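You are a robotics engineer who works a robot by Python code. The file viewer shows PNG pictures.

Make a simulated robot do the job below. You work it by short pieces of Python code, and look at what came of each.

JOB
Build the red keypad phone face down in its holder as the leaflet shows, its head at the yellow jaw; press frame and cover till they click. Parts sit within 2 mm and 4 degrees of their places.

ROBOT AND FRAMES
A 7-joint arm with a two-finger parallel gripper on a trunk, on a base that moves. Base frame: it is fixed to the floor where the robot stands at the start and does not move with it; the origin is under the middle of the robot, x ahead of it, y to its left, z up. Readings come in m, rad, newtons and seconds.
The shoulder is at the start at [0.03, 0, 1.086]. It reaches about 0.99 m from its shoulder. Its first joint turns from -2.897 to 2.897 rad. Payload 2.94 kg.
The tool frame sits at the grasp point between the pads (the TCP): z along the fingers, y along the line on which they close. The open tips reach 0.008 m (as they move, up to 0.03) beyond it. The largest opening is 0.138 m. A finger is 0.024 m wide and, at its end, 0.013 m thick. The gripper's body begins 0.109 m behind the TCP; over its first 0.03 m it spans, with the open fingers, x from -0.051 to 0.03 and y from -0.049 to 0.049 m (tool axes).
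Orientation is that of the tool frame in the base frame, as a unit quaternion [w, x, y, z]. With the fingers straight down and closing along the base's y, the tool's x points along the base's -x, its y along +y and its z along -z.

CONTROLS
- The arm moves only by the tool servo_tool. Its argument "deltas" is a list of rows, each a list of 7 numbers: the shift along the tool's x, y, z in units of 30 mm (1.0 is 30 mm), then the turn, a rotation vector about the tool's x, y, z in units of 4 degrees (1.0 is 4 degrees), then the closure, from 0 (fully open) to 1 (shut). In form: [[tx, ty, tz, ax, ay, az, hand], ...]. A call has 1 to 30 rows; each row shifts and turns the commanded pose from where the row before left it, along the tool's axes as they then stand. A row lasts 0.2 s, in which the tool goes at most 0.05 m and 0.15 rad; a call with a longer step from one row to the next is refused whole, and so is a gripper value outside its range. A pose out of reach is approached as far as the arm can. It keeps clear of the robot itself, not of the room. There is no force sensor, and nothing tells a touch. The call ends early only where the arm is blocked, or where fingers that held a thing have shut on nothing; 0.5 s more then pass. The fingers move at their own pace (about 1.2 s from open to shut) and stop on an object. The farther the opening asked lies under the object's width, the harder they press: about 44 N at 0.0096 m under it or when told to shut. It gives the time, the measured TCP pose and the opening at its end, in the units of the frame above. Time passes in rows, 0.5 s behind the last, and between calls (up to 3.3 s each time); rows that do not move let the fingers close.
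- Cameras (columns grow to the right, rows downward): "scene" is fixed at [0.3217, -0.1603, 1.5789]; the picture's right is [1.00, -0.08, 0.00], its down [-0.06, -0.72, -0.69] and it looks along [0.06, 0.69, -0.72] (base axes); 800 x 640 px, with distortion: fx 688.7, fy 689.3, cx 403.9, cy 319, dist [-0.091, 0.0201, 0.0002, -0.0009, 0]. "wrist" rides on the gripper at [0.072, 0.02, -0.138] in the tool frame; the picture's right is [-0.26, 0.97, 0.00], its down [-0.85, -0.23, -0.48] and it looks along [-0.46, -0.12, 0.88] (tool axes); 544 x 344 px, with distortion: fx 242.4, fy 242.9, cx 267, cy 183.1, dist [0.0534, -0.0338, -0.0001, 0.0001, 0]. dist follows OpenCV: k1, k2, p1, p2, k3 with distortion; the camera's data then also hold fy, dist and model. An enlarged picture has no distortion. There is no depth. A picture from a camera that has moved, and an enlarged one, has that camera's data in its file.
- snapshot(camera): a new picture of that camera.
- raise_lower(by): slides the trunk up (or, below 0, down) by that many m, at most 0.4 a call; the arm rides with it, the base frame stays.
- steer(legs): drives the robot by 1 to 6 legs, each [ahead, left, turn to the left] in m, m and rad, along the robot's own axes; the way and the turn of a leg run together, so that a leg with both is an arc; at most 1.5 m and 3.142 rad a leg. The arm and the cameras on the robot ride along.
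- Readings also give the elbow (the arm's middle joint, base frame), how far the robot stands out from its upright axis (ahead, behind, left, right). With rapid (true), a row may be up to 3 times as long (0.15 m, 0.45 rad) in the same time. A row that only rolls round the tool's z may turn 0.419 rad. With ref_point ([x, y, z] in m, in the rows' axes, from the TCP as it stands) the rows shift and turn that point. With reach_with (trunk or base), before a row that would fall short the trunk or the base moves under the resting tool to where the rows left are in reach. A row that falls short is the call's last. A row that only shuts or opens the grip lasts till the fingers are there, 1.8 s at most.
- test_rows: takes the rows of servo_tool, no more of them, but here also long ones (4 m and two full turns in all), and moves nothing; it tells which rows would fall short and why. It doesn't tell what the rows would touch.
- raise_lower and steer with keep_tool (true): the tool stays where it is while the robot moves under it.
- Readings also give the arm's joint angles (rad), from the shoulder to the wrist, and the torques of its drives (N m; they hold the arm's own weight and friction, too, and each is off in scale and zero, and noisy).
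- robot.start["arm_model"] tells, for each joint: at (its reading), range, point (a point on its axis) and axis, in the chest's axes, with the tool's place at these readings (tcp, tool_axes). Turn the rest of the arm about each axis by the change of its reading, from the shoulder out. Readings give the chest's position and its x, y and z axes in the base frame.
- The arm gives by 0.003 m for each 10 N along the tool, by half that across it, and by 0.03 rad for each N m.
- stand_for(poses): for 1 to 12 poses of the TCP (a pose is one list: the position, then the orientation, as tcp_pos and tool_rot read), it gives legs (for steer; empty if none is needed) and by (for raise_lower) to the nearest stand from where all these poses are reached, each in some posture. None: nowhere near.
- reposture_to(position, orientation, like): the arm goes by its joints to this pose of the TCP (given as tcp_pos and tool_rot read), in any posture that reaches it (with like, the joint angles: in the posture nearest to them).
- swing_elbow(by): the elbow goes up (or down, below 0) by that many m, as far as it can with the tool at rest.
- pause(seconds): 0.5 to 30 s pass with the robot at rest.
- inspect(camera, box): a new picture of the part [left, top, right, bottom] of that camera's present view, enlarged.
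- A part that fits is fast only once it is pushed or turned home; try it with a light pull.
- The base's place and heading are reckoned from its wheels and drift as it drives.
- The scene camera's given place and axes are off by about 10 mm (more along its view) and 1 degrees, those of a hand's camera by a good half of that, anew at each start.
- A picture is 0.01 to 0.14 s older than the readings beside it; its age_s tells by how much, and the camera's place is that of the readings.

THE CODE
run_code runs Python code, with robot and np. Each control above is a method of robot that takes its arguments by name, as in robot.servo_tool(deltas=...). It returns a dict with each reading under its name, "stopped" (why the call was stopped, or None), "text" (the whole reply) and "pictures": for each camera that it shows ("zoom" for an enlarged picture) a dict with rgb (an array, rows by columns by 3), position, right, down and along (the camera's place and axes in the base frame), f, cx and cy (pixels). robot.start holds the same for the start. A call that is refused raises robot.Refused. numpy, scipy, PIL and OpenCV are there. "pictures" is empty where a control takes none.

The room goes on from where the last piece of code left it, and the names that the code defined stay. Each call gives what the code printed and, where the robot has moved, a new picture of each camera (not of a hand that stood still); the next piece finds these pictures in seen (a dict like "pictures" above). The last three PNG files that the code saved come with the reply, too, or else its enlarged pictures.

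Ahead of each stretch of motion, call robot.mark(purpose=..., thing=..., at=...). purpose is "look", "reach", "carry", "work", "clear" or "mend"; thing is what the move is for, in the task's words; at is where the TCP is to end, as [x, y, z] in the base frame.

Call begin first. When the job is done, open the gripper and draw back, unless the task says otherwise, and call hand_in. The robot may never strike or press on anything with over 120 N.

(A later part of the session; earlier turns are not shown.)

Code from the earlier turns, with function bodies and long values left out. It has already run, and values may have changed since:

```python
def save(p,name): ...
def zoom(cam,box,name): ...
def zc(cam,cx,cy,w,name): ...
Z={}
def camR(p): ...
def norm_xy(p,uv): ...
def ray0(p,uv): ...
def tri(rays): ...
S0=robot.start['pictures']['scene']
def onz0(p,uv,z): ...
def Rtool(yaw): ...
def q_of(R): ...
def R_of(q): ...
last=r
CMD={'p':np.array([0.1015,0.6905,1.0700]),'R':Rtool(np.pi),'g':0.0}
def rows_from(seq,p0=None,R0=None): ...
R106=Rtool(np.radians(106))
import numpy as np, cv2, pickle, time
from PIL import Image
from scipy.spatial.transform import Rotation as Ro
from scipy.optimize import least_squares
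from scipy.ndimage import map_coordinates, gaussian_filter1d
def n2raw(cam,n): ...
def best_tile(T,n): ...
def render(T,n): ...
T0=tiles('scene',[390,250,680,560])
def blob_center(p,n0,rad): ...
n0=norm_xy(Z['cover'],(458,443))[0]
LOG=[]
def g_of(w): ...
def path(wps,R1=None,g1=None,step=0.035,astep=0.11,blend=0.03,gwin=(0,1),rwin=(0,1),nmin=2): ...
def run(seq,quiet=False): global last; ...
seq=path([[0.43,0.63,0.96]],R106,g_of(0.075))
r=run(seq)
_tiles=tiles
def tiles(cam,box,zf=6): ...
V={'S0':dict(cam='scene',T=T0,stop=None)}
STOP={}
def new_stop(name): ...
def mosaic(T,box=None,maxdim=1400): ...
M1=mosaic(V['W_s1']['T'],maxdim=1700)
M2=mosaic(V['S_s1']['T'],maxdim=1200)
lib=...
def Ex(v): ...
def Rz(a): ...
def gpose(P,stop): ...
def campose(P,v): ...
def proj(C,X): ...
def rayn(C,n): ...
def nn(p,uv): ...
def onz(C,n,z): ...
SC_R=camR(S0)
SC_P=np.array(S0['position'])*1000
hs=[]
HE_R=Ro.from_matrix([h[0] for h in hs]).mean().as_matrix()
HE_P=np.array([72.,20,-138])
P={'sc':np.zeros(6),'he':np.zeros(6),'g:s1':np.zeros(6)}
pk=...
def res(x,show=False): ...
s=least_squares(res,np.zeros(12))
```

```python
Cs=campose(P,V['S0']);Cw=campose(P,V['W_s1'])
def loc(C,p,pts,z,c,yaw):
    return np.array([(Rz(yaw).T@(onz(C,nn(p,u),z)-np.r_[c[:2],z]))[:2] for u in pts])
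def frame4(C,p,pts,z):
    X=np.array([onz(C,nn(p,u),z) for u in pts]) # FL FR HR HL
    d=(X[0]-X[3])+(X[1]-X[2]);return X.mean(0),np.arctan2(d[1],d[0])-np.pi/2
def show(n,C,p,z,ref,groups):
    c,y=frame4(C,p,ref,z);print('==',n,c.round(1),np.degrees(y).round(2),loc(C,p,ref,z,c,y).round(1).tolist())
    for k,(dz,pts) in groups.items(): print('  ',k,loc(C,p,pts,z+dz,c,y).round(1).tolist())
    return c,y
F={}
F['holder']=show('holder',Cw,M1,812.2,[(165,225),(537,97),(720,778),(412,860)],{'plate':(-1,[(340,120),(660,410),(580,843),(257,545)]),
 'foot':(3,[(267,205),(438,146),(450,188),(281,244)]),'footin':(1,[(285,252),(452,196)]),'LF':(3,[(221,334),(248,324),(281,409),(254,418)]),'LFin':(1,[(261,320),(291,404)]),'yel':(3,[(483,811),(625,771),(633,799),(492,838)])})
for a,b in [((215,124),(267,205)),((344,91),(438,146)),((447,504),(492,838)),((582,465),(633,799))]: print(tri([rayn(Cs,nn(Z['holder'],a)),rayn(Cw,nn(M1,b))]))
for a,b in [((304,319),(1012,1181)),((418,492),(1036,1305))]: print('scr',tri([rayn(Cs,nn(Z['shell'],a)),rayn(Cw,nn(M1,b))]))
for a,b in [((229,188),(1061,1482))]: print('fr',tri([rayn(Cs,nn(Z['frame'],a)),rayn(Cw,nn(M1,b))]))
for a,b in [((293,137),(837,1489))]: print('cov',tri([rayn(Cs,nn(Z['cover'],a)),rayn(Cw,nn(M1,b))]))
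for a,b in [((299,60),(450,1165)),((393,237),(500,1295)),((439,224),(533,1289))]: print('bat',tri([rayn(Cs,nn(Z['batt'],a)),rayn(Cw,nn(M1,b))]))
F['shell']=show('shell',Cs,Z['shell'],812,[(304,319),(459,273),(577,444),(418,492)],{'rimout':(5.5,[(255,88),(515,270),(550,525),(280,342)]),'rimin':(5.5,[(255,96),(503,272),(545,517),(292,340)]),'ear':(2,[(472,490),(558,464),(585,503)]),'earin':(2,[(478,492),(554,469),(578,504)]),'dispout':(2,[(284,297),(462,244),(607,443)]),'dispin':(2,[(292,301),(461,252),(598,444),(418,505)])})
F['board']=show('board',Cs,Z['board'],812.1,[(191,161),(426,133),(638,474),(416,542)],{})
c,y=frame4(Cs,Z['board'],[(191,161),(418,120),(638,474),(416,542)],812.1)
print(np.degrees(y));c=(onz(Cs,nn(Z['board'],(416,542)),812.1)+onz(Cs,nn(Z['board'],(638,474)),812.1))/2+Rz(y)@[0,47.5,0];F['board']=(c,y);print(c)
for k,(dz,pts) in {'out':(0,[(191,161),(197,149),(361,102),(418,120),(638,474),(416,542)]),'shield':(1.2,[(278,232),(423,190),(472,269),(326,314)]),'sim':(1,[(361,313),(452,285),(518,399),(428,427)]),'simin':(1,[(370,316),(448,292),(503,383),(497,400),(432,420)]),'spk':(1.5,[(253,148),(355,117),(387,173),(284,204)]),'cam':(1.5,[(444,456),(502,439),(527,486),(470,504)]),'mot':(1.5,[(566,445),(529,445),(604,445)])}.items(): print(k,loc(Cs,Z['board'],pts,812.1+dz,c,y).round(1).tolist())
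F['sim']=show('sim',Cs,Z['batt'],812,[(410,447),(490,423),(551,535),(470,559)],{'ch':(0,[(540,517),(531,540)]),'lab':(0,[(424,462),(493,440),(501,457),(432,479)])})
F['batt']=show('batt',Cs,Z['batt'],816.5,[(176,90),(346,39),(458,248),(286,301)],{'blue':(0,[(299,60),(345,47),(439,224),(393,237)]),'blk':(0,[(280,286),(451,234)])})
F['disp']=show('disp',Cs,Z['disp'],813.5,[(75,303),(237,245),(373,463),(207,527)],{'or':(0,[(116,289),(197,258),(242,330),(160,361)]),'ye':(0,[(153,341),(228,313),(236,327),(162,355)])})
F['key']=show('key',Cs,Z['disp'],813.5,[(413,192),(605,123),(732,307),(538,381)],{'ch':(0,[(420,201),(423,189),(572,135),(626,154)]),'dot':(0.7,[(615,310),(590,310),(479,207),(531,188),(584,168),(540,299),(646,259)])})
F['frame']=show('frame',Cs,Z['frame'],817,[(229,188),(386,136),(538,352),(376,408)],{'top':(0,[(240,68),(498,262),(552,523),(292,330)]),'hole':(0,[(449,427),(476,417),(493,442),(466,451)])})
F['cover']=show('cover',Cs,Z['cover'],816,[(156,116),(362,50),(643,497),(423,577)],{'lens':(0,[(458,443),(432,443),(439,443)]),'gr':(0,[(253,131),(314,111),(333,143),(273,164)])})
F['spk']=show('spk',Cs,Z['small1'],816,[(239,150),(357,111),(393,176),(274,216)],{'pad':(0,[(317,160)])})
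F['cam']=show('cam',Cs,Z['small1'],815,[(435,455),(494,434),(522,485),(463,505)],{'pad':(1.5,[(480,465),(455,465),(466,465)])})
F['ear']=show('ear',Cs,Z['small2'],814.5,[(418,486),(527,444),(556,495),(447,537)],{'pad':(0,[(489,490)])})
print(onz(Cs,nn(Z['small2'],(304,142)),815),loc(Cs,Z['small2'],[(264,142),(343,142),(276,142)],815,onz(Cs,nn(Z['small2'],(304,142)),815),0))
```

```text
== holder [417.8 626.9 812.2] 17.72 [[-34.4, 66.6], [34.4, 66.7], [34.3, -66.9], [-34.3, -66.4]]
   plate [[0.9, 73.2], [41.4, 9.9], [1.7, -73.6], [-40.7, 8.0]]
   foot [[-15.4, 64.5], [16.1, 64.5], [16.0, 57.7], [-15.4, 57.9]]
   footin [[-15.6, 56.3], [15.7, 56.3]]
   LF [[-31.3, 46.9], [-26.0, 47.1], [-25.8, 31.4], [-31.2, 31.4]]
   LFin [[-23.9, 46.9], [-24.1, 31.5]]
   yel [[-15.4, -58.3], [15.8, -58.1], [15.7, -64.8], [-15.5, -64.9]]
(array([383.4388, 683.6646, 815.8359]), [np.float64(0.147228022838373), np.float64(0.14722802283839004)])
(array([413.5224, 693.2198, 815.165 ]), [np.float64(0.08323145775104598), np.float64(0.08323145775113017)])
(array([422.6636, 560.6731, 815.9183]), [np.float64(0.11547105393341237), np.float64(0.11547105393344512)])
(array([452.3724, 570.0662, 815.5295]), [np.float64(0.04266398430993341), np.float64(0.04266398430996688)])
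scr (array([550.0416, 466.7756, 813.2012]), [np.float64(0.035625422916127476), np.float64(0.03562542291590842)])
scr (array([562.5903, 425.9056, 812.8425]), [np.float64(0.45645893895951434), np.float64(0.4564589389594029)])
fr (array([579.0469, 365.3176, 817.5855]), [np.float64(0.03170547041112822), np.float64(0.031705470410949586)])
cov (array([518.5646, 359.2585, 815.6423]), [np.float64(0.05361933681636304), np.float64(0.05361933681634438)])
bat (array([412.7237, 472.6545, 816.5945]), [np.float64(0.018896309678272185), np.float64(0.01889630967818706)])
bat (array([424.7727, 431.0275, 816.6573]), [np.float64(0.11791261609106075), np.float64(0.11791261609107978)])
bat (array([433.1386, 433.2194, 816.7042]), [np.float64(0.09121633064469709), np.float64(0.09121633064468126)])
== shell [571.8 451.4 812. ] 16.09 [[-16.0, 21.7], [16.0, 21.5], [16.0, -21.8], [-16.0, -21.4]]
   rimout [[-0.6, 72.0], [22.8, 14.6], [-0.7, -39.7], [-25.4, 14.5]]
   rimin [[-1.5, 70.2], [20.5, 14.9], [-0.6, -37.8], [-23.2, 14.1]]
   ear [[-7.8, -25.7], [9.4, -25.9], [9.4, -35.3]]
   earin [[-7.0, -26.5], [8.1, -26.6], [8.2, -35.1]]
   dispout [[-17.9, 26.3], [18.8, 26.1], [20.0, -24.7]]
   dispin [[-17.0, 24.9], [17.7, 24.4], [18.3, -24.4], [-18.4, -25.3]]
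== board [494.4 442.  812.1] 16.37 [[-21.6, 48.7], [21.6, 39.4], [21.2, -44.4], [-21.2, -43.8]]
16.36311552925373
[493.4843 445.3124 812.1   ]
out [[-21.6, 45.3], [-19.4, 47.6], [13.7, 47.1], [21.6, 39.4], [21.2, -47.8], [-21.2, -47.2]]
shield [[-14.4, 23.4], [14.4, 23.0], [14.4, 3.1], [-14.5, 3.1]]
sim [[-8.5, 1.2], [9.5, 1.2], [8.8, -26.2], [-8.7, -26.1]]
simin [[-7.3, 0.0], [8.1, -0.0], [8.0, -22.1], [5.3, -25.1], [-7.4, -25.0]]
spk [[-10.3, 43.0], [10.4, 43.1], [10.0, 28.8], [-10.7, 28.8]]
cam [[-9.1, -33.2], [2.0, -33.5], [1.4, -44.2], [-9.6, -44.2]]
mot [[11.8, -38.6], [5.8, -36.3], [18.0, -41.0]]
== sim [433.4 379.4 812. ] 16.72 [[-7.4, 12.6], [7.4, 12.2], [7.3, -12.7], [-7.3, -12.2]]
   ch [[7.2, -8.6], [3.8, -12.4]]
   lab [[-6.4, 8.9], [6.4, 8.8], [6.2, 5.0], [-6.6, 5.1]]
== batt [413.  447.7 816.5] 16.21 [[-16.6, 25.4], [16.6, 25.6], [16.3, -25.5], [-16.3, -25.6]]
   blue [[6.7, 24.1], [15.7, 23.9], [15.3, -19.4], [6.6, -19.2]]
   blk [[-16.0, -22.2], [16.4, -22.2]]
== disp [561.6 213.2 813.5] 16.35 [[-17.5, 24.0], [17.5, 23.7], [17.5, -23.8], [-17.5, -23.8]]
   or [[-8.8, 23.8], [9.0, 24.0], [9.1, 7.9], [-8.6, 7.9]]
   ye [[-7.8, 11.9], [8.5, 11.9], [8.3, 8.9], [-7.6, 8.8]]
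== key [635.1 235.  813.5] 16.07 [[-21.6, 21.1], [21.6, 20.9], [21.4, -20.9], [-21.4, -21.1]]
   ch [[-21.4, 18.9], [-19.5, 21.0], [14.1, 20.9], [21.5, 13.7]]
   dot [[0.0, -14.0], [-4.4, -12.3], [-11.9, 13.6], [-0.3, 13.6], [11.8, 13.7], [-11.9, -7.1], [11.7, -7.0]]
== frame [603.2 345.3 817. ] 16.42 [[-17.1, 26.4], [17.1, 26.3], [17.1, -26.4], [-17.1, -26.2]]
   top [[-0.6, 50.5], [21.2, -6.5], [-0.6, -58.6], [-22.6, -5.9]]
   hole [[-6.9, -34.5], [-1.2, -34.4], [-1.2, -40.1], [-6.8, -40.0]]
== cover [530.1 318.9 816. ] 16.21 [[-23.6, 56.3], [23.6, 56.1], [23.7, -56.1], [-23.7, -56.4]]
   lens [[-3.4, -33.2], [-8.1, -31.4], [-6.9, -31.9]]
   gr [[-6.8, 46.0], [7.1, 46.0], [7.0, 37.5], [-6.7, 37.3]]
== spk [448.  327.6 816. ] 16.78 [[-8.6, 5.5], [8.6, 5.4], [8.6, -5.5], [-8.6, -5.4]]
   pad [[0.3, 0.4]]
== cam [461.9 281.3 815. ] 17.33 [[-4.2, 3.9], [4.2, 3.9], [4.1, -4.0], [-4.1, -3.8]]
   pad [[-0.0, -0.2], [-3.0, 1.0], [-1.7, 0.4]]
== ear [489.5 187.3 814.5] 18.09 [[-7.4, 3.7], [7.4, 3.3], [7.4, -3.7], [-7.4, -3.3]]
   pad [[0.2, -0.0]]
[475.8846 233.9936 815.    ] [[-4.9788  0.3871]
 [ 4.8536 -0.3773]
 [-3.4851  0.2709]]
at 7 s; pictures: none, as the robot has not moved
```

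```python
lib=r'''
class B:
    def __init__(s): s.X=[];s.T=[];s.O=[];s.rule=[];s.name=[]
    def add(s,name,X,T,O,rule):
        n=len(X);s.X.append(X);s.T.append(np.broadcast_to(T,(n,3)));s.O.append(np.broadcast_to(O,(n,3)));s.rule+=[rule]*n;s.name+=[name]*n
    def seg(s,name,a,b,n,O=(0,0,0),rule='all'):
        a=np.array(a,float);b=np.array(b,float);t=np.linspace(0,1,n)[:,None]
        s.add(name,a+(b-a)*t,(b-a)/np.linalg.norm(b-a),np.array(O,float),rule)
    def rect(s,name,cu,cv,w,l,z,r,nu,nv,rule='all',sides='LRFH'):
        a=w/2;b=l/2
        if 'L' in sides: s.seg(name+'.L',(cu-a,cv-b+r,z),(cu-a,cv+b-r,z),nv,(-1,0,0),rule)
        if 'R' in sides: s.seg(name+'.R',(cu+a,cv-b+r,z),(cu+a,cv+b-r,z),nv,(1,0,0),rule)
        if 'F' in sides: s.seg(name+'.F',(cu-a+r,cv+b,z),(cu+a-r,cv+b,z),nu,(0,1,0),rule)
        if 'H' in sides: s.seg(name+'.H',(cu-a+r,cv-b,z),(cu+a-r,cv-b,z),nu,(0,-1,0),rule)
    def circ(s,name,cu,cv,r,z,n,rule='all'):
        t=np.arange(n)*2*np.pi/n;O=np.c_[np.cos(t),np.sin(t),0*t]
        s.add(name,O*r+[cu,cv,z],np.c_[-np.sin(t),np.cos(t),0*t],O,rule)
    def done(s): return dict(X=np.vstack(s.X),T=np.vstack(s.T),O=np.vstack(s.O),rule=np.array(s.rule),name=np.array(s.name))
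class NS:
    def __init__(s,d): s.__dict__.update(d)
def defmodel(name,fn,**kw):
    old=shape(name) if name in MOD else {}
    MOD[name]=dict(fn=fn,keys=list(kw),x0=np.array(list(kw.values()),float))
    P['s:'+name]=np.array([old.get(k,v) for k,v in kw.items()],float)
    PRI['s:'+name]=(MOD[name]['x0'].copy(),np.ones(len(kw))*1.0)
    for k in [k for k in MEAS if INST[k[1]]['m']==name]: del MEAS[k]
def shape(name): return dict(zip(MOD[name]['keys'],P['s:'+name]))
def setshape(name,**kw):
    for k,v in kw.items():
        i=MOD[name]['keys'].index(k);P['s:'+name][i]=v;PRI['s:'+name][0][i]=v
_mc={}
def model(name,P,extra=None):
    key=(name,id(MOD[name]['fn']),P['s:'+name].tobytes(),None if extra is None else extra.tobytes())
    if key not in _mc:
        if len(_mc)>3000:_mc.clear()
        b=B();S=NS(dict(zip(MOD[name]['keys'],P['s:'+name])));S.e=extra;MOD[name]['fn'](b,S);_mc[key]=b.done()
    return _mc[key]
TP=np.array([[0,1,0],[1,0,0],[0,0,-1.]]) # hand frame (u=tool y, v=tool x, up)
def handpose(P,stop):
    R,p=gpose(P,stop);return R@TP,p
def v2T(x): return Rz(x[5]*1e-3)@Ex([x[3]*1e-3,x[4]*1e-3,0]),x[:3].copy()
def T2v(R,p):
    yaw=np.arctan2(R[1,0]-R[0,1],R[0,0]+R[1,1]);rv=Ro.from_matrix(Rz(yaw).T@R).as_rotvec()
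    return np.r_[p,rv[:2]*1e3,yaw*1e3]
def mul(A,Bb): return A[0]@Bb[0],A[0]@Bb[1]+A[1]
def inv(A): return A[0].T,-A[0].T@A[1]
def ipose(P,i,stop=None):
    I=INST[i]
    if I['m']=='grip': return handpose(P,stop)
    T=v2T(P['p:'+i])
    if I['par']=='hand': return mul(handpose(P,stop),T)
    if I['par']: return mul(ipose(P,I['par'],stop),T)
    return T
def imodel(P,i):
    m=INST[i]['m'];return model(m,P,P['p:'+i] if m=='grip' else None)
def addinst(i,m,x,par=None,sig=(5,5,5,0.3,0.3,50)):
    INST[i]=dict(m=m,par=par);P['p:'+i]=np.array(x,float);PRI['p:'+i]=(np.array(x,float),np.array(sig,float))
def deps(vn,i):
    v=V[vn];d=['s:'+INST[i]['m'],'p:'+i];j=i
    while INST[j]['par'] and INST[j]['par']!='hand': j=INST[j]['par'];d.append('p:'+j)
    if v['cam']=='scene': d.append('sc')
    else: d.append('he')
    if v['cam']=='wrist' or INST[j]['par']=='hand': d.append('g:'+v['stop'])
    return d
def match(names,pats): return np.array([any(n==p or n.startswith(p+'.') or (p.startswith('.') and n.endswith(p)) for p in pats) for n in names])
def box_hit(T,lo,hi,X,c):
    o=(X-T[1])@T[0];d=(c-X)@T[0];d=np.where(np.abs(d)<1e-9,1e-9,d)
    t1=(np.array(lo)-o)/d;t2=(np.array(hi)-o)/d
    tn=np.minimum(t1,t2).max(1);tf=np.maximum(t1,t2).min(1)
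    return (tf>np.maximum(tn,0))&(tn<1)
def visible(vn,i,use=None,skip=None):
    v=V[vn];C=campose(P,v);R,p=ipose(P,i,v['stop']);M=imodel(P,i)
    X=M['X']@R.T+p;O=M['O']@R.T;e=C[1]-X;e/=np.linalg.norm(e,axis=1)[:,None];dt=(O*e).sum(1)
    ok=(M['rule']=='all')|((M['rule']=='far')&(dt<0.0))|((M['rule']=='near')&(dt>0.2))|((M['rule']=='in')&(dt>0.0))|((M['rule']=='wide')&((dt<0)|(dt>0.2)))
    if use is not None: ok&=match(M['name'],use)
    if skip: ok&=~match(M['name'],skip)
    if INST[i]['m']!='grip' and v['stop']:
        H=handpose(P,v['stop'])
        for lo,hi in hand_boxes(v['stop']): ok&=~box_hit(H,lo,hi,X,C[1])
    for j in v.get('occ',[]):
        if j!=i and RANK[INST[j]['m']]>RANK[INST[i]['m']] or (j!=i and INST[j]['par']=='hand' and INST[i]['m']!='grip'):
            lo,hi=BOX[INST[j]['m']];ok&=~box_hit(ipose(P,j,v['stop']),np.array(lo)-[.5,.5,0],np.array(hi)+.5,X,C[1])
    n=proj(C,X);t=proj(C,X+0.1*M['T']@R.T)-n;t/=np.linalg.norm(t,axis=1)[:,None]
    return ok,n,t
def measure(vn,i,r=6,use=None,skip=None,thr=3.0):
    if (vn,i) in OPT and use is None and skip is None: use,skip=OPT[(vn,i)]
    OPT[(vn,i)]=(use,skip)
    ok,n,t=visible(vn,i,use,skip);T=V[vn]['T'];k,m=best_tile(T,n);ok&=m>r+6
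    nr=np.c_[-t[:,1],t[:,0]];idx=[];nm=[];ds=np.arange(-r-4,r+4.01,0.5)
    for j,p in enumerate(T):
        s=np.where(ok&(k==j))[0]
        if not len(s): continue
        uv=n[s]*p['f']+[p['cx'],p['cy']]
        G=uv[:,None,None,:]+ds[None,:,None,None]*nr[s][:,None,None,:]+np.arange(-2,3.)[None,None,:,None]*t[s][:,None,None,:]
        G=G.reshape(len(s),-1,2).astype(np.float32)
        pr=cv2.remap(p['rgb'].astype(np.float32),G[...,0],G[...,1],cv2.INTER_CUBIC).reshape(len(s),len(ds),5,3).mean(2)
        g=np.linalg.norm(gaussian_filter1d(pr,1.3,axis=1,order=1),axis=2)*2
        pkk=np.zeros_like(g,bool);pkk[:,1:-1]=(g[:,1:-1]>g[:,:-2])&(g[:,1:-1]>=g[:,2:])
        sc=np.where(pkk&(np.abs(ds)<=r)&(g>thr),np.sqrt(g)*np.exp(-(ds/r)**2),0)
        for a,b in enumerate(sc.argmax(1)):
            if sc[a,b]<=0: continue
            y0,y1,y2=g[a,b-1:b+2];d=ds[b]+0.25*(y0-y2)/(y0-2*y1+y2)
            idx.append(s[a]);nm.append(n[s[a]]+nr[s[a]]*d/p['f'])
    idx=np.array(idx,int)
    if len(idx): MEAS[(vn,i)]=dict(idx=idx,n=np.array(nm),nr=nr[idx],f=T[0]['f'],tried=int(ok.sum()))
    elif (vn,i) in MEAS: del MEAS[(vn,i)]
def resid(P,k):
    vn,i=k;v=V[vn];m=MEAS[k];R,p=ipose(P,i,v['stop'])
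    return ((proj(campose(P,v),imodel(P,i)['X'][m['idx']]@R.T+p)-m['n'])*m['nr']).sum(1)*m['f']
def solve(free,keys=None,iters=5,c=0.7,sig=1.0):
    free=[f for f in free if f in P];off={};n=0
    for f in free: off[f]=n;n+=len(P[f])
    keys=[k for k in (MEAS if keys is None else keys) if k in MEAS and any(d in off for d in deps(*k))]
    for it in range(iters):
        H=np.zeros((n,n));g=np.zeros(n)
        blocks=[(lambda P,k=k:resid(P,k),deps(*k),True) for k in keys]+[(fn,d,False) for fn,d in EXTRA.values() if any(x in off for x in d)]
        for fn,dd,rob in blocks:
            r0=fn(P);w=1/(1+(r0/c)**2)/sig**2 if rob else np.ones(len(r0));J=[];ix=[]
            for d in dd:
                if d not in off: continue
                for a in range(len(P[d])):
                    o=P[d][a];P[d][a]=o+1e-3;J.append((fn(P)-r0)/1e-3);P[d][a]=o;ix.append(off[d]+a)
            J=np.array(J);H[np.ix_(ix,ix)]+=(J*w)@J.T;g[ix]+=(J*w)@r0
        for f in free:
            x0,s=PRI[f];ix=off[f]+np.arange(len(x0));H[ix,ix]+=1/s**2;g[ix]+=(P[f]-x0)/s**2
        dx=-np.linalg.solve(H,g)
        for f in free: P[f]+=dx[off[f]:off[f]+len(P[f])]
    sd=np.sqrt(np.diag(np.linalg.inv(H)))
    for f in free: SD[f]=sd[off[f]:off[f]+len(P[f])]
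    return keys
def report(keys,detail=False):
    for k in keys:
        if k not in MEAS: print(k,'none');continue
        r=resid(P,k);print(k,len(r),'/',MEAS[k]['tried'],'med %.2f'%np.median(np.abs(r)),'inl %.2f'%np.mean(np.abs(r)<1),end=' ')
        nm=imodel(P,k[1])['name'][MEAS[k]['idx']]
        print({str(a):round(float(np.median(r[nm==a])),1) for a in np.unique(nm) if abs(np.median(r[nm==a]))>(0 if detail else 0.7)})
def fit(keys,free,rs=(8,4,2.5)):
    for r in rs:
        for k in keys: measure(*k,r=r)
        solve(free,iters=4,c=max(0.5,r/4))
def overlay(vn,insts,name=None,maxdim=1000,pad=0.12,focus=None):
    ns=[visible(vn,i,*OPT.get((vn,i),(None,None))) for i in insts]
    a=np.vstack([x[1] for x,i in zip(ns,insts) if focus is None or i in focus]);lo=a.min(0);hi=a.max(0);e=(hi-lo).max()*pad
    M=mosaic(V[vn]['T'],[*(lo-e),*(hi+e)],maxdim);im=M['rgb'].copy()
    for i,(ok,n,t) in zip(insts,ns):
        good=np.zeros(len(n),bool)
        if (vn,i) in MEAS: good[MEAS[(vn,i)]['idx'][np.abs(resid(P,(vn,i)))<1]]=True
        for j in np.where(ok)[0]:
            u=(n[j]*M['f']+[M['cx'],M['cy']])*16
            cv2.circle(im,(int(u[0]),int(u[1])),20,(0,255,0) if good[j] else (255,0,255),-1,cv2.LINE_AA,4)
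    if name: Image.fromarray(im).save(name)
    return im
def side(ims,name):
    H=max(i.shape[0] for i in ims);Image.fromarray(np.hstack([np.pad(i,((0,H-i.shape[0]),(0,4),(0,0))) for i in ims])).save(name)
def pshape(m): print(m,{k:round(float(v),2) for k,v in shape(m).items()})
'''
open('lib4.py','w').write(lib); exec(lib)
MOD={};INST={};MEAS={};OPT={};SD={};EXTRA={}
PRI={'sc':(np.zeros(6),np.array([15,15,15,20,20,20.])),'he':(np.zeros(6),np.array([4,4,4,8,8,8.])),'g:s1':(np.zeros(6),np.array([.6,.6,.6,2,2,2.]))}
def tipz(w): # mm below the TCP, rough at first
    return 30-22*((max(w-10,0))/128)**2
def hand_boxes(stop):
    w=STOP[stop]['rd']['gripper_width']*1000;t=tipz(w);out=[]
    for s in (-1,1):
        for u0,u1,hv,z0,z1 in [(-0.8,14,13,-t-1,-t+25),(-0.8,23,15,-t+22,-t+85)]:
            a,b=sorted([s*(w/2+u0),s*(w/2+u1)]);out.append(((a,-hv,z0),(b,hv,z1)))
    out.append(((-50,-52,108),(50,31,175)))
    return out
def m_holder(b,S):
    b.rect('plate',0,0,S.w,S.l,0,6,25,45,'wide');b.rect('bot',0,0,S.w,S.l,-S.t,6,12,20,'near')
    for su in (-1,1):
        for sv in (-1,1):
            b.circ('screw',su*S.su,sv*S.sv,S.sr,S.sh,16,'far')
            c=sv*S.jv;h=S.jl/2
            b.seg('jaw.ot',(su*S.jo,c-h+1,S.jh),(su*S.jo,c+h-1,S.jh),10,(su,0,0),'far')
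            b.seg('jaw.ob',(su*S.jo,c-h+1,0),(su*S.jo,c+h-1,0),10,(su,0,0),'in')
            b.seg('jaw.ib',(su*S.ji,c-h+1,0),(su*S.ji,c+h-1,0),10,(-su,0,0),'in')
            for e in (-1,1):
                b.seg('jaw.et',(su*(S.jo-1),c+e*h,S.jh),(su*(S.jo-4.3),c+e*h,S.jh),4,(0,e,0),'far')
                b.seg('jaw.eb',(su*(S.jo-1),c+e*h,0),(su*(S.ji+1),c+e*h,0),5,(0,e,0),'in')
    for sv in (-1,1):
        h=S.el/2
        b.seg('end.ot',(-h+1,sv*S.eo,S.jh),(h-1,sv*S.eo,S.jh),16,(0,sv,0),'far')
        b.seg('end.ob',(-h+1,sv*S.eo,0),(h-1,sv*S.eo,0),16,(0,sv,0),'in')
        b.seg('end.ib',(-h+1,sv*S.ei,0),(h-1,sv*S.ei,0),16,(0,-sv,0),'in')
        for e in (-1,1):
            b.seg('end.et',(e*h,sv*(S.eo-1),S.jh),(e*h,sv*(S.eo-5.5),S.jh),5,(e,0,0),'far')
            b.seg('end.eb',(e*h,sv*(S.eo-1),0),(e*h,sv*(S.ei+1),0),5,(e,0,0),'in')
defmodel('holder',m_holder,w=82,l=146.6,t=12,su=34.35,sv=66.6,sr=3.8,sh=1.0,jv=39.2,jl=15.6,jo=31.3,ji=24,jh=4.3,el=31.3,eo=64.6,ei=56.4)
def m_board(b,S):
    a=S.w/2;h=S.l/2
    b.seg('out.L',(-a,-h+1,0),(-a,h-3,0),40,(-1,0,0),'far');b.seg('out.R',(a,-h+1,0),(a,h-9,0),40,(1,0,0),'far')
    b.seg('out.H',(-a+1,-h,0),(a-1,-h,0),20,(0,-1,0),'wide');b.seg('out.F',(-a+3,h,0),(a-9,h,0),16,(0,1,0),'far')
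    b.rect('shield',S.shu,S.shv,S.shw,S.shl,S.shz,1,14,10,'far')
    b.rect('sim',S.siu,S.siv,S.siw,S.sil,S.siz,2,10,14,'far');b.rect('simi',S.siu,S.siv,S.siw-2*S.sit,S.sil-2*S.sit,S.siz,3.5,8,12,'in')
    b.rect('spk',S.spu,S.spv,S.spw,S.spl,S.rz,2,12,8,'far');b.rect('spki',S.spu,S.spv,S.spw-2*S.rt,S.spl-2*S.rt,S.rz,2,12,8,'in')
    b.rect('cam',S.cu,S.cv,S.cw,S.cw,S.rz,2,7,7,'far');b.rect('cami',S.cu,S.cv,S.cw-2*S.rt,S.cw-2*S.rt,S.rz,1.5,7,7,'in')
    b.circ('mot',S.mu,S.mv,S.mr,S.rz,32,'far');b.circ('moti',S.mu,S.mv,S.mr-S.rt,S.rz,32,'in')
defmodel('board',m_board,w=42.8,l=94.8,shu=0,shv=13.1,shw=28.9,shl=20.1,shz=1.2,siu=0.2,siv=-12.5,siw=17.6,sil=27.3,siz=1,sit=1,spu=0,spv=35.9,spw=20.4,spl=14.1,rz=1.5,rt=1,cu=-3.8,cv=-38.8,cw=10.9,mu=11.8,mv=-38.6,mr=6.4)
def m_shell(b,S): # z=0 at the rim top
    b.rect('out',0,0,S.w,S.l,0,6,18,45,'wide');b.rect('bot',0,0,S.w,S.l,-S.t,6,12,25,'near')
    b.rect('rim',0,0,S.w-2*S.wall,S.l-2*S.wall,0,9,14,40,'all')
    b.rect('scr',0,S.sv,S.sw,S.sl,S.sz,1,16,20)
    b.rect('kw',0,S.kv,S.kw,S.kl,S.kz,1,14,14,'far',sides='LRF')
    b.rect('dw',0,S.dv,S.dw,S.dl,S.dz,4,14,18,'far')
    b.rect('ew',0,S.ev,S.ew,S.el,S.ez,1.5,10,5,'far')
defmodel('shell',m_shell,w=47.4,l=111.8,t=6.5,wall=2,sv=-16,sw=32,sl=43.2,sz=-4.5,kv=31,kw=35,kl=36,kz=-4.5,dv=-16,dw=36,dl=49,dz=-2.5,ev=-47,ew=15.2,el=8,ez=-2.5)
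def m_sim(b,S):
    a=S.w/2;h=S.l/2
    b.seg('out.L',(-a,-h+1,0),(-a,h-1,0),20,(-1,0,0),'far');b.seg('out.R',(a,-h+4.5,0),(a,h-1,0),18,(1,0,0),'far')
    b.seg('out.H',(-a+1,-h,0),(a-4.5,-h,0),10,(0,-1,0),'wide');b.seg('out.F',(-a+1,h,0),(a-1,h,0),12,(0,1,0),'far')
    b.rect('lab',0,S.lv,S.lw,S.ll,0,1,10,3)
defmodel('sim',m_sim,w=14.8,l=24.9,lv=6.95,lw=12.7,ll=3.8)
def m_batt(b,S):
    b.rect('out',0,0,S.w,S.l,-0.4,2,16,24,'far');b.rect('blue',S.bu,S.bv,S.bw,S.bl,0,1,6,20)
    b.seg('blk',(-2,S.kv,0),(15,S.kv,0),10)
defmodel('batt',m_batt,w=33,l=51.4,bu=11.1,bv=2.35,bw=8.85,bl=43.3,kv=-22.2)
def m_disp(b,S):
    b.rect('out',0,0,S.w,S.l,0,1,20,26,'wide');b.rect('bot',0,0,S.w,S.l,-S.t,1,12,16,'near')
    b.rect('or',0,(S.l/2+S.ov)/2,S.ow,S.l/2-S.ov,S.oz,1,10,10,sides='LRH');b.rect('ye',0,S.yv,S.yw,S.yl,S.yz,1,10,2,sides='FH')
defmodel('disp',m_disp,w=35,l=47.7,t=2,ov=7.9,ow=17.7,oz=0.1,yv=10.4,yw=16,yl=3,yz=0.2)
def m_key(b,S):
    a=S.w/2;h=S.l/2
    for nm,z,rule in (('out',0,'wide'),('bot',-S.t,'near')):
        b.seg(nm+'.L',(-a,-h+1,z),(-a,h-3,z),22,(-1,0,0),rule);b.seg(nm+'.R',(a,-h+1,z),(a,h-8.5,z),20,(1,0,0),rule)
        b.seg(nm+'.H',(-a+1,-h,z),(a-1,-h,z),22,(0,-1,0),rule);b.seg(nm+'.F',(-a+3,h,z),(a-8.5,h,z),18,(0,1,0),rule)
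    b.seg('ch',(a-S.c+1,h-1,0),(a-1,h-S.c+1,0),8,(.7,.7,0),'far')
    b.circ('dot',0,S.dv,S.dr,S.dz,28,'far')
defmodel('key',m_key,w=43,l=42,t=1,c=7.4,dv=-14,dr=4.7,dz=0.7)
def m_frame(b,S): # z=0 at top
    b.rect('top',0,0,S.w,S.l,0,5,18,45,'wide');b.rect('fl',0,0,S.fw,S.fl,S.fz,6,18,45,'in');b.rect('bot',0,0,S.fw,S.fl,S.bz,6,12,25,'near')
    b.rect('win',0,S.wv,S.ww,S.wl,0,1,18,26);b.rect('hole',S.hu,S.hv,S.hw,S.hw,0,0.7,5,5)
    for k in range(4): b.rect('gr',0,S.gv+(k-1.5)*S.gp,S.gw,S.gl,0,1,6,2,sides='FH')
defmodel('frame',m_frame,w=43.9,l=108.8,fw=47.4,fl=111.8,fz=-3,bz=-5.5,wv=4,ww=34.2,wl=52.6,hu=-3.8,hv=-33.2,hw=5.6,gv=41.7,gp=2.45,gw=13.8,gl=1.2)
def m_cover(b,S):
    b.rect('out',0,0,S.w,S.l,0,6,18,45,'wide');b.rect('bot',0,0,S.w,S.l,-S.t,6,12,25,'near')
    b.circ('lens',S.cu,S.cv,S.r1,S.z1,28);b.circ('lensi',S.cu,S.cv,S.r2,S.z1,24)
    for k in range(4): b.rect('gr',0,S.gv+(k-1.5)*S.gp,S.gw,S.gl,0,1,6,2,sides='FH')
defmodel('cover',m_cover,w=47.4,l=112,t=4.3,cu=-3.6,cv=-33.2,r1=5,r2=3.7,z1=0.1,gv=41.7,gp=2.45,gw=13.8,gl=1.2)
def stadium(b,name,w,l,r,z):
    b.rect(name,0,0,w,l,z,min(r,l/2-0.01),6,2,sides='FH')
    for su in (-1,1):
        for sv in (-1,1):
            t=np.linspace(0,np.pi/2,6);O=np.c_[su*np.cos(t),sv*np.sin(t),0*t]
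            b.add(name+'.c',O*r+[su*(w/2-r),sv*(l/2-r),z],np.c_[-O[:,1],O[:,0],0*t],O,'all')
def m_spk(b,S):
    stadium(b,'pad',S.pw,S.pl,S.pr,0);b.rect('out',0,0,S.w,S.l,-0.6,2,10,6,'far');b.rect('bot',0,0,S.w,S.l,-S.t,2,10,6,'near')
defmodel('spk',m_spk,pw=12,pl=7.6,pr=3,w=17.4,l=11.2,t=4)
defmodel('ear',m_spk,pw=9.5,pl=4.6,pr=2,w=14.6,l=7.2,t=3)
def m_cam(b,S):
    b.rect('out',0,0,S.w,S.w,0,0.7,8,8,'wide');b.rect('bot',0,0,S.w,S.w,-S.t,0.7,8,8,'near');b.circ('lens',0,0,S.r,S.h,20)
defmodel('cam',m_cam,w=8.1,t=3.5,r=1.7,h=1.3)
def m_mot(b,S):
    b.circ('out',0,0,S.r,0,32,'wide');b.circ('in',0,0,S.ri,0.05,28);b.circ('bot',0,0,S.r,-S.t,32,'near')
defmodel('mot',m_mot,r=4.9,ri=3.5,t=3)
RANK=dict(grip=99,holder=0,shell=1,ear=2,disp=2,key=2,board=3,mot=4,cam=4,spk=4,sim=4,frame=5,batt=6,cover=7)
def ai(m,dv=0,z=None,du=0):
    c,y=F[m];c=c+Rz(y)@[du,dv,0];addinst(m,m,[c[0],c[1],c[2] if z is None else z,0,0,y*1000])
F['mot']=(np.array([475.88,233.99,815]),0.285)
ai('holder',z=811.2);ai('shell',16.1,817.3,-0.9);ai('frame',-4)
for m in ('board','sim','batt','disp','key','cover','spk','ear','cam','mot'): ai(m)
PRI['p:mot'][1][5]=0.01
both=['holder','board','sim','batt','cover','frame']
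keys=[('S0',m) for m in both+['disp','key']]+[('W_s1',m) for m in both]
t=time.time()
fit(keys,['sc','he','g:s1']+['p:'+m for m in both+['disp','key']]+['s:'+m for m in both+['disp','key']],rs=(5,3,2))
report(keys);print(time.time()-t,P['sc'],P['he'])
for m in both+['disp','key']: pshape(m);print('   ',P['p:'+m])
side([overlay('S0',['holder'],maxdim=900,pad=.04),overlay('W_s1',['holder'],maxdim=900,pad=.04)],'a.png')
side([overlay('S0',['board'],maxdim=900,pad=.04),overlay('W_s1',['board'],maxdim=900,pad=.04)],'b.png')
side([overlay('S0',['shell'],maxdim=900,pad=.04),overlay('S0',['frame'],maxdim=900,pad=.04)],'c.png')
```

```text
('S0', 'holder') 360 / 368 med 0.06 inl 1.00 {}
('S0', 'board') 244 / 244 med 0.06 inl 1.00 {}
('S0', 'sim') 66 / 66 med 0.06 inl 1.00 {}
('S0', 'batt') 102 / 102 med 0.08 inl 1.00 {}
('S0', 'cover') 263 / 263 med 0.04 inl 1.00 {}
('S0', 'frame') 382 / 382 med 0.06 inl 0.99 {}
('S0', 'disp') 170 / 170 med 0.05 inl 1.00 {}
('S0', 'key') 147 / 148 med 0.04 inl 1.00 {}
('W_s1', 'holder') 338 / 346 med 0.08 inl 1.00 {}
('W_s1', 'board') 283 / 286 med 0.08 inl 0.99 {}
('W_s1', 'sim') 56 / 56 med 0.11 inl 1.00 {}
('W_s1', 'batt') 102 / 102 med 0.09 inl 0.91 {'blk': 2.3}
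('W_s1', 'cover') 94 / 94 med 0.14 inl 0.96 {'out.F': 0.9}
('W_s1', 'frame') 77 / 113 med 0.19 inl 1.00 {}
1.2803082466125488 [-1.793  -2.1305 -5.3198  4.5584 10.9028 10.3398] [-0.6322 -0.5559 -1.1458 -3.8951  7.0808  1.4603]
holder {'w': 82.22, 'l': 146.88, 't': 11.5, 'su': 34.34, 'sv': 66.68, 'sr': 3.47, 'sh': 1.56, 'jv': 39.23, 'jl': 15.61, 'jo': 31.37, 'ji': 24.47, 'jh': 4.61, 'el': 31.33, 'eo': 64.67, 'ei': 56.36}
    [418.0011 627.2523 811.74    -0.0589   0.0201 308.9244]
board {'w': 43.22, 'l': 95.16, 'shu': -0.0, 'shv': 13.18, 'shw': 29.22, 'shl': 20.46, 'shz': 1.5, 'siu': 0.23, 'siv': -12.25, 'siw': 18.84, 'sil': 28.63, 'siz': 0.44, 'sit': 1.91, 'spu': -0.02, 'spv': 36.21, 'spw': 20.83, 'spl': 14.84, 'rz': 1.65, 'rt': 1.18, 'cu': -3.97, 'cv': -38.78, 'cw': 11.38, 'mu': 11.78, 'mv': -38.78, 'mr': 6.41}
    [493.6721 445.5021 811.8605   0.0629  -0.0075 284.1548]
sim {'w': 14.76, 'l': 24.63, 'lv': 6.87, 'lw': 12.83, 'll': 4.05}
    [433.2213 379.6869 811.6254   0.0069   0.0005 285.1153]
batt {'w': 32.93, 'l': 51.59, 'bu': 10.96, 'bv': 1.95, 'bw': 9.33, 'bl': 42.98, 'kv': -22.43}
    [413.1192 448.376  816.2293   0.029   -0.0018 284.6984]
cover {'w': 47.95, 'l': 111.65, 't': 4.67, 'cu': -3.82, 'cv': -33.26, 'r1': 4.95, 'r2': 3.71, 'z1': -0.02, 'gv': 41.81, 'gp': 2.45, 'gw': 13.8, 'gl': 1.26}
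    [530.5272 319.4414 815.142   -0.0256   0.0006 284.3031]
frame {'w': 44.85, 'l': 108.62, 'fw': 45.27, 'fl': 109.47, 'fz': -5.99, 'bz': -6.0, 'wv': 3.93, 'ww': 34.35, 'wl': 52.96, 'hu': -3.9, 'hv': -33.39, 'hw': 5.82, 'gv': 41.84, 'gp': 2.46, 'gw': 13.8, 'gl': 1.29}
    [604.3289 341.551  816.7381  -0.0249  -0.0074 284.2532]
disp {'w': 35.05, 'l': 47.84, 't': 2.69, 'ov': 7.71, 'ow': 17.79, 'oz': 0.27, 'yv': 10.33, 'yw': 16.0, 'yl': 3.08, 'yz': 0.17}
    [561.4798 212.9561 813.6838  -0.0014  -0.0005 284.8786]
key {'w': 42.88, 'l': 42.26, 't': 0.01, 'c': 7.37, 'dv': -14.23, 'dr': 4.94, 'dz': 1.31}
    [635.0453 234.592  813.5823  -0.0041   0.0034 284.4622]
at 7 s; pictures: a.png, b.png, c.png
```

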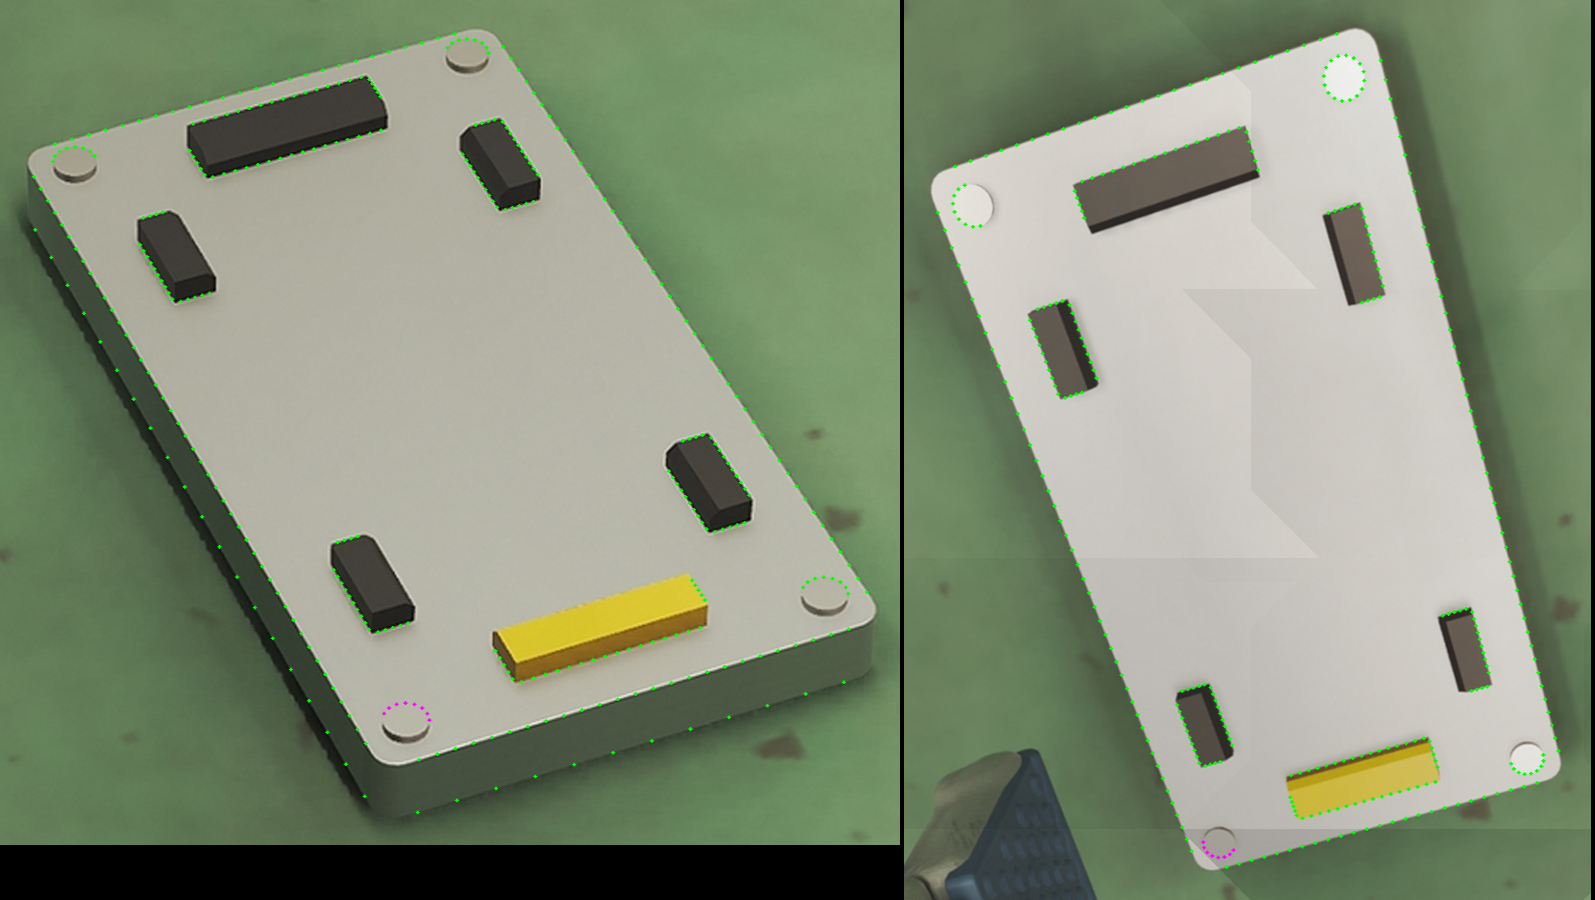

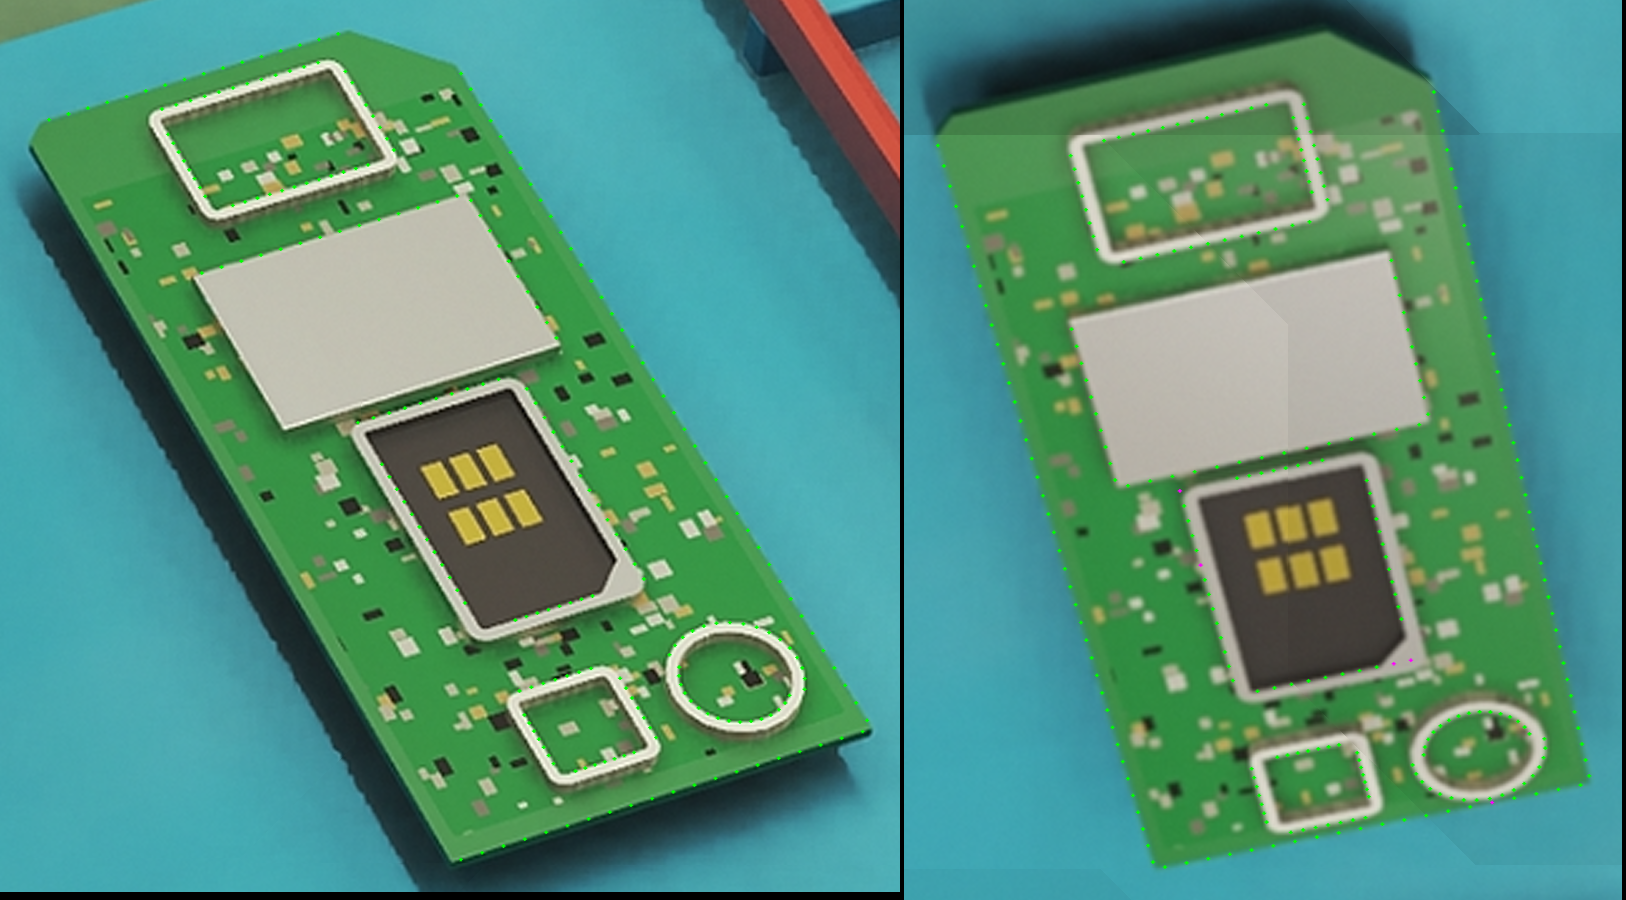

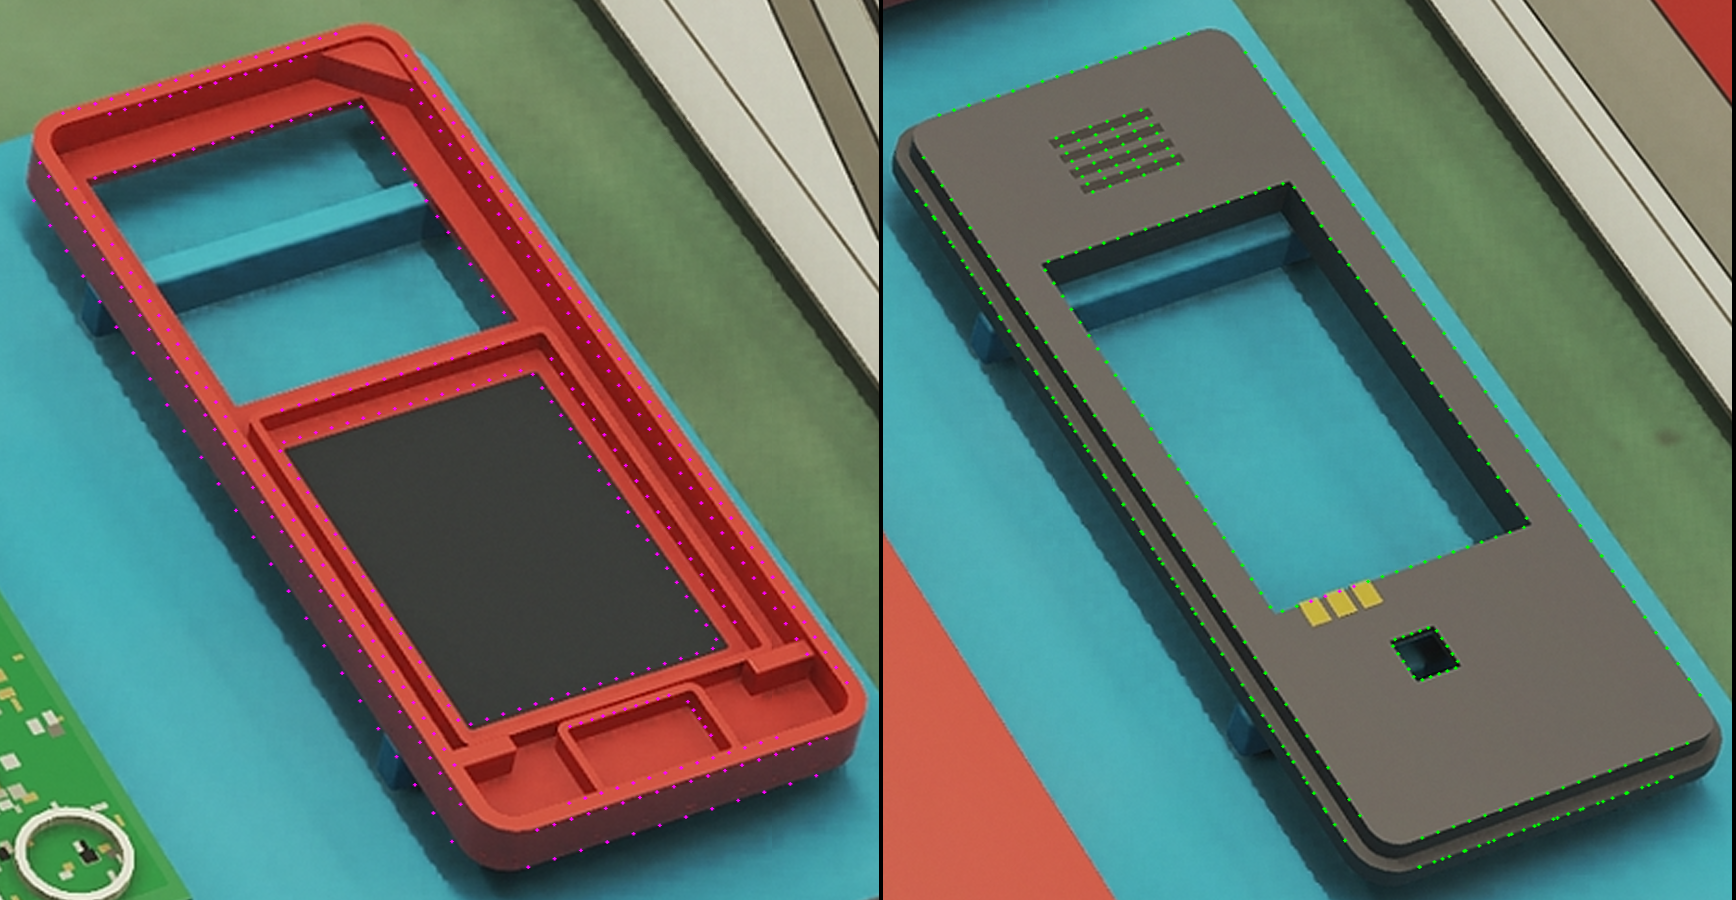

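```python
def onplane(C,n,T,ax,val):
    o,d=rayn(C,n);o=T[0].T@(o-T[1]);d=T[0].T@d;return o+d*(val-o[ax])/d[ax]
Cs=campose(P,V['S0']);Cw=campose(P,V['W_s1']);H=handpose(P,'s1')
for hv in (13,14.5):
    print('hv',hv)
    for u in [(43,929),(1023,695),(1205,893),(7,942),(980,705)]: print('w',onplane(Cw,nn(M1,u),H,1,hv))
    for u in [(272,1016),(754,903),(265,853),(771,737)]: print('s',onplane(Cs,nn(M2,u),H,1,-hv))
for u,v in [((231,771),12),((292,928),-12),((822,626),12),((852,798),-12)]: print('wtip',onplane(Cw,nn(M1,u),H,1,v))
for u,v in [((680,1059),-12),((633,988),12),((333,1143),-12)]: print('stip',onplane(Cs,nn(M2,u),H,1,v))
P['p:shell'][:3]+=[0.5,0.3,0];P['p:shell'][5]=284.5
setshape('shell',w=47.9,l=111.7,t=6.5)
fit([('S0','shell'),('W_s1','shell')],['p:shell','s:shell'],rs=(5,3,2))
report([('S0','shell'),('W_s1','shell')]);pshape('shell');print(P['p:shell'])
side([overlay('S0',['shell'],maxdim=1100,pad=.04),overlay('W_s1',['shell'],maxdim=1100,pad=.04)],'c.png')
```

```text
hv 13
w [-45.7137  13.      13.3676]
w [49.1273 13.     14.875 ]
w [50.4217 13.     51.963 ]
w [-49.2186  13.      14.2965]
w [45.3354 13.     14.7599]
s [-48.7907 -13.       4.3292]
s [ 52.3845 -13.       3.6981]
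s [-50.278  -13.      43.0686]
s [ 52.9059 -13.      42.7761]
hv 14.5
w [-44.0392  14.5     16.5999]
w [48.3644 14.5    18.0686]
w [49.6256 14.5    54.2035]
w [-47.454  14.5    17.505]
w [44.67   14.5    17.9565]
s [-49.3656 -14.5      5.6027]
s [ 51.5983 -14.5      4.9729]
s [-50.8498 -14.5     44.2612]
s [ 52.1186 -14.5     43.9693]
wtip [-32.5649  12.     -18.645 ]
wtip [-34.243  -12.     -22.9905]
wtip [ 36.4169  12.     -16.7611]
wtip [ 36.6801 -12.     -21.7277]
stip [ 39.351  -12.     -32.2984]
stip [ 39.5795  12.     -31.9964]
stip [-35.4387 -12.     -31.8874]
('S0', 'shell') 417 / 418 med 0.05 inl 1.00 {}
('W_s1', 'shell') 100 / 109 med 0.12 inl 0.98 {'ew.R': 1.1}
shell {'w': 48.15, 'l': 111.96, 't': 6.9, 'wall': 2.04, 'sv': -16.69, 'sw': 32.31, 'sl': 43.07, 'sz': -5.23, 'kv': 30.81, 'kw': 35.15, 'kl': 35.91, 'kz': -4.47, 'dv': -16.66, 'dw': 36.22, 'dl': 48.88, 'dz': -2.34, 'ev': -46.66, 'ew': 16.27, 'el': 6.79, 'ez': -3.06}
[567.134  467.107  817.4883   0.0333   0.0017 284.4647]
at 7 s; pictures: c.png
```

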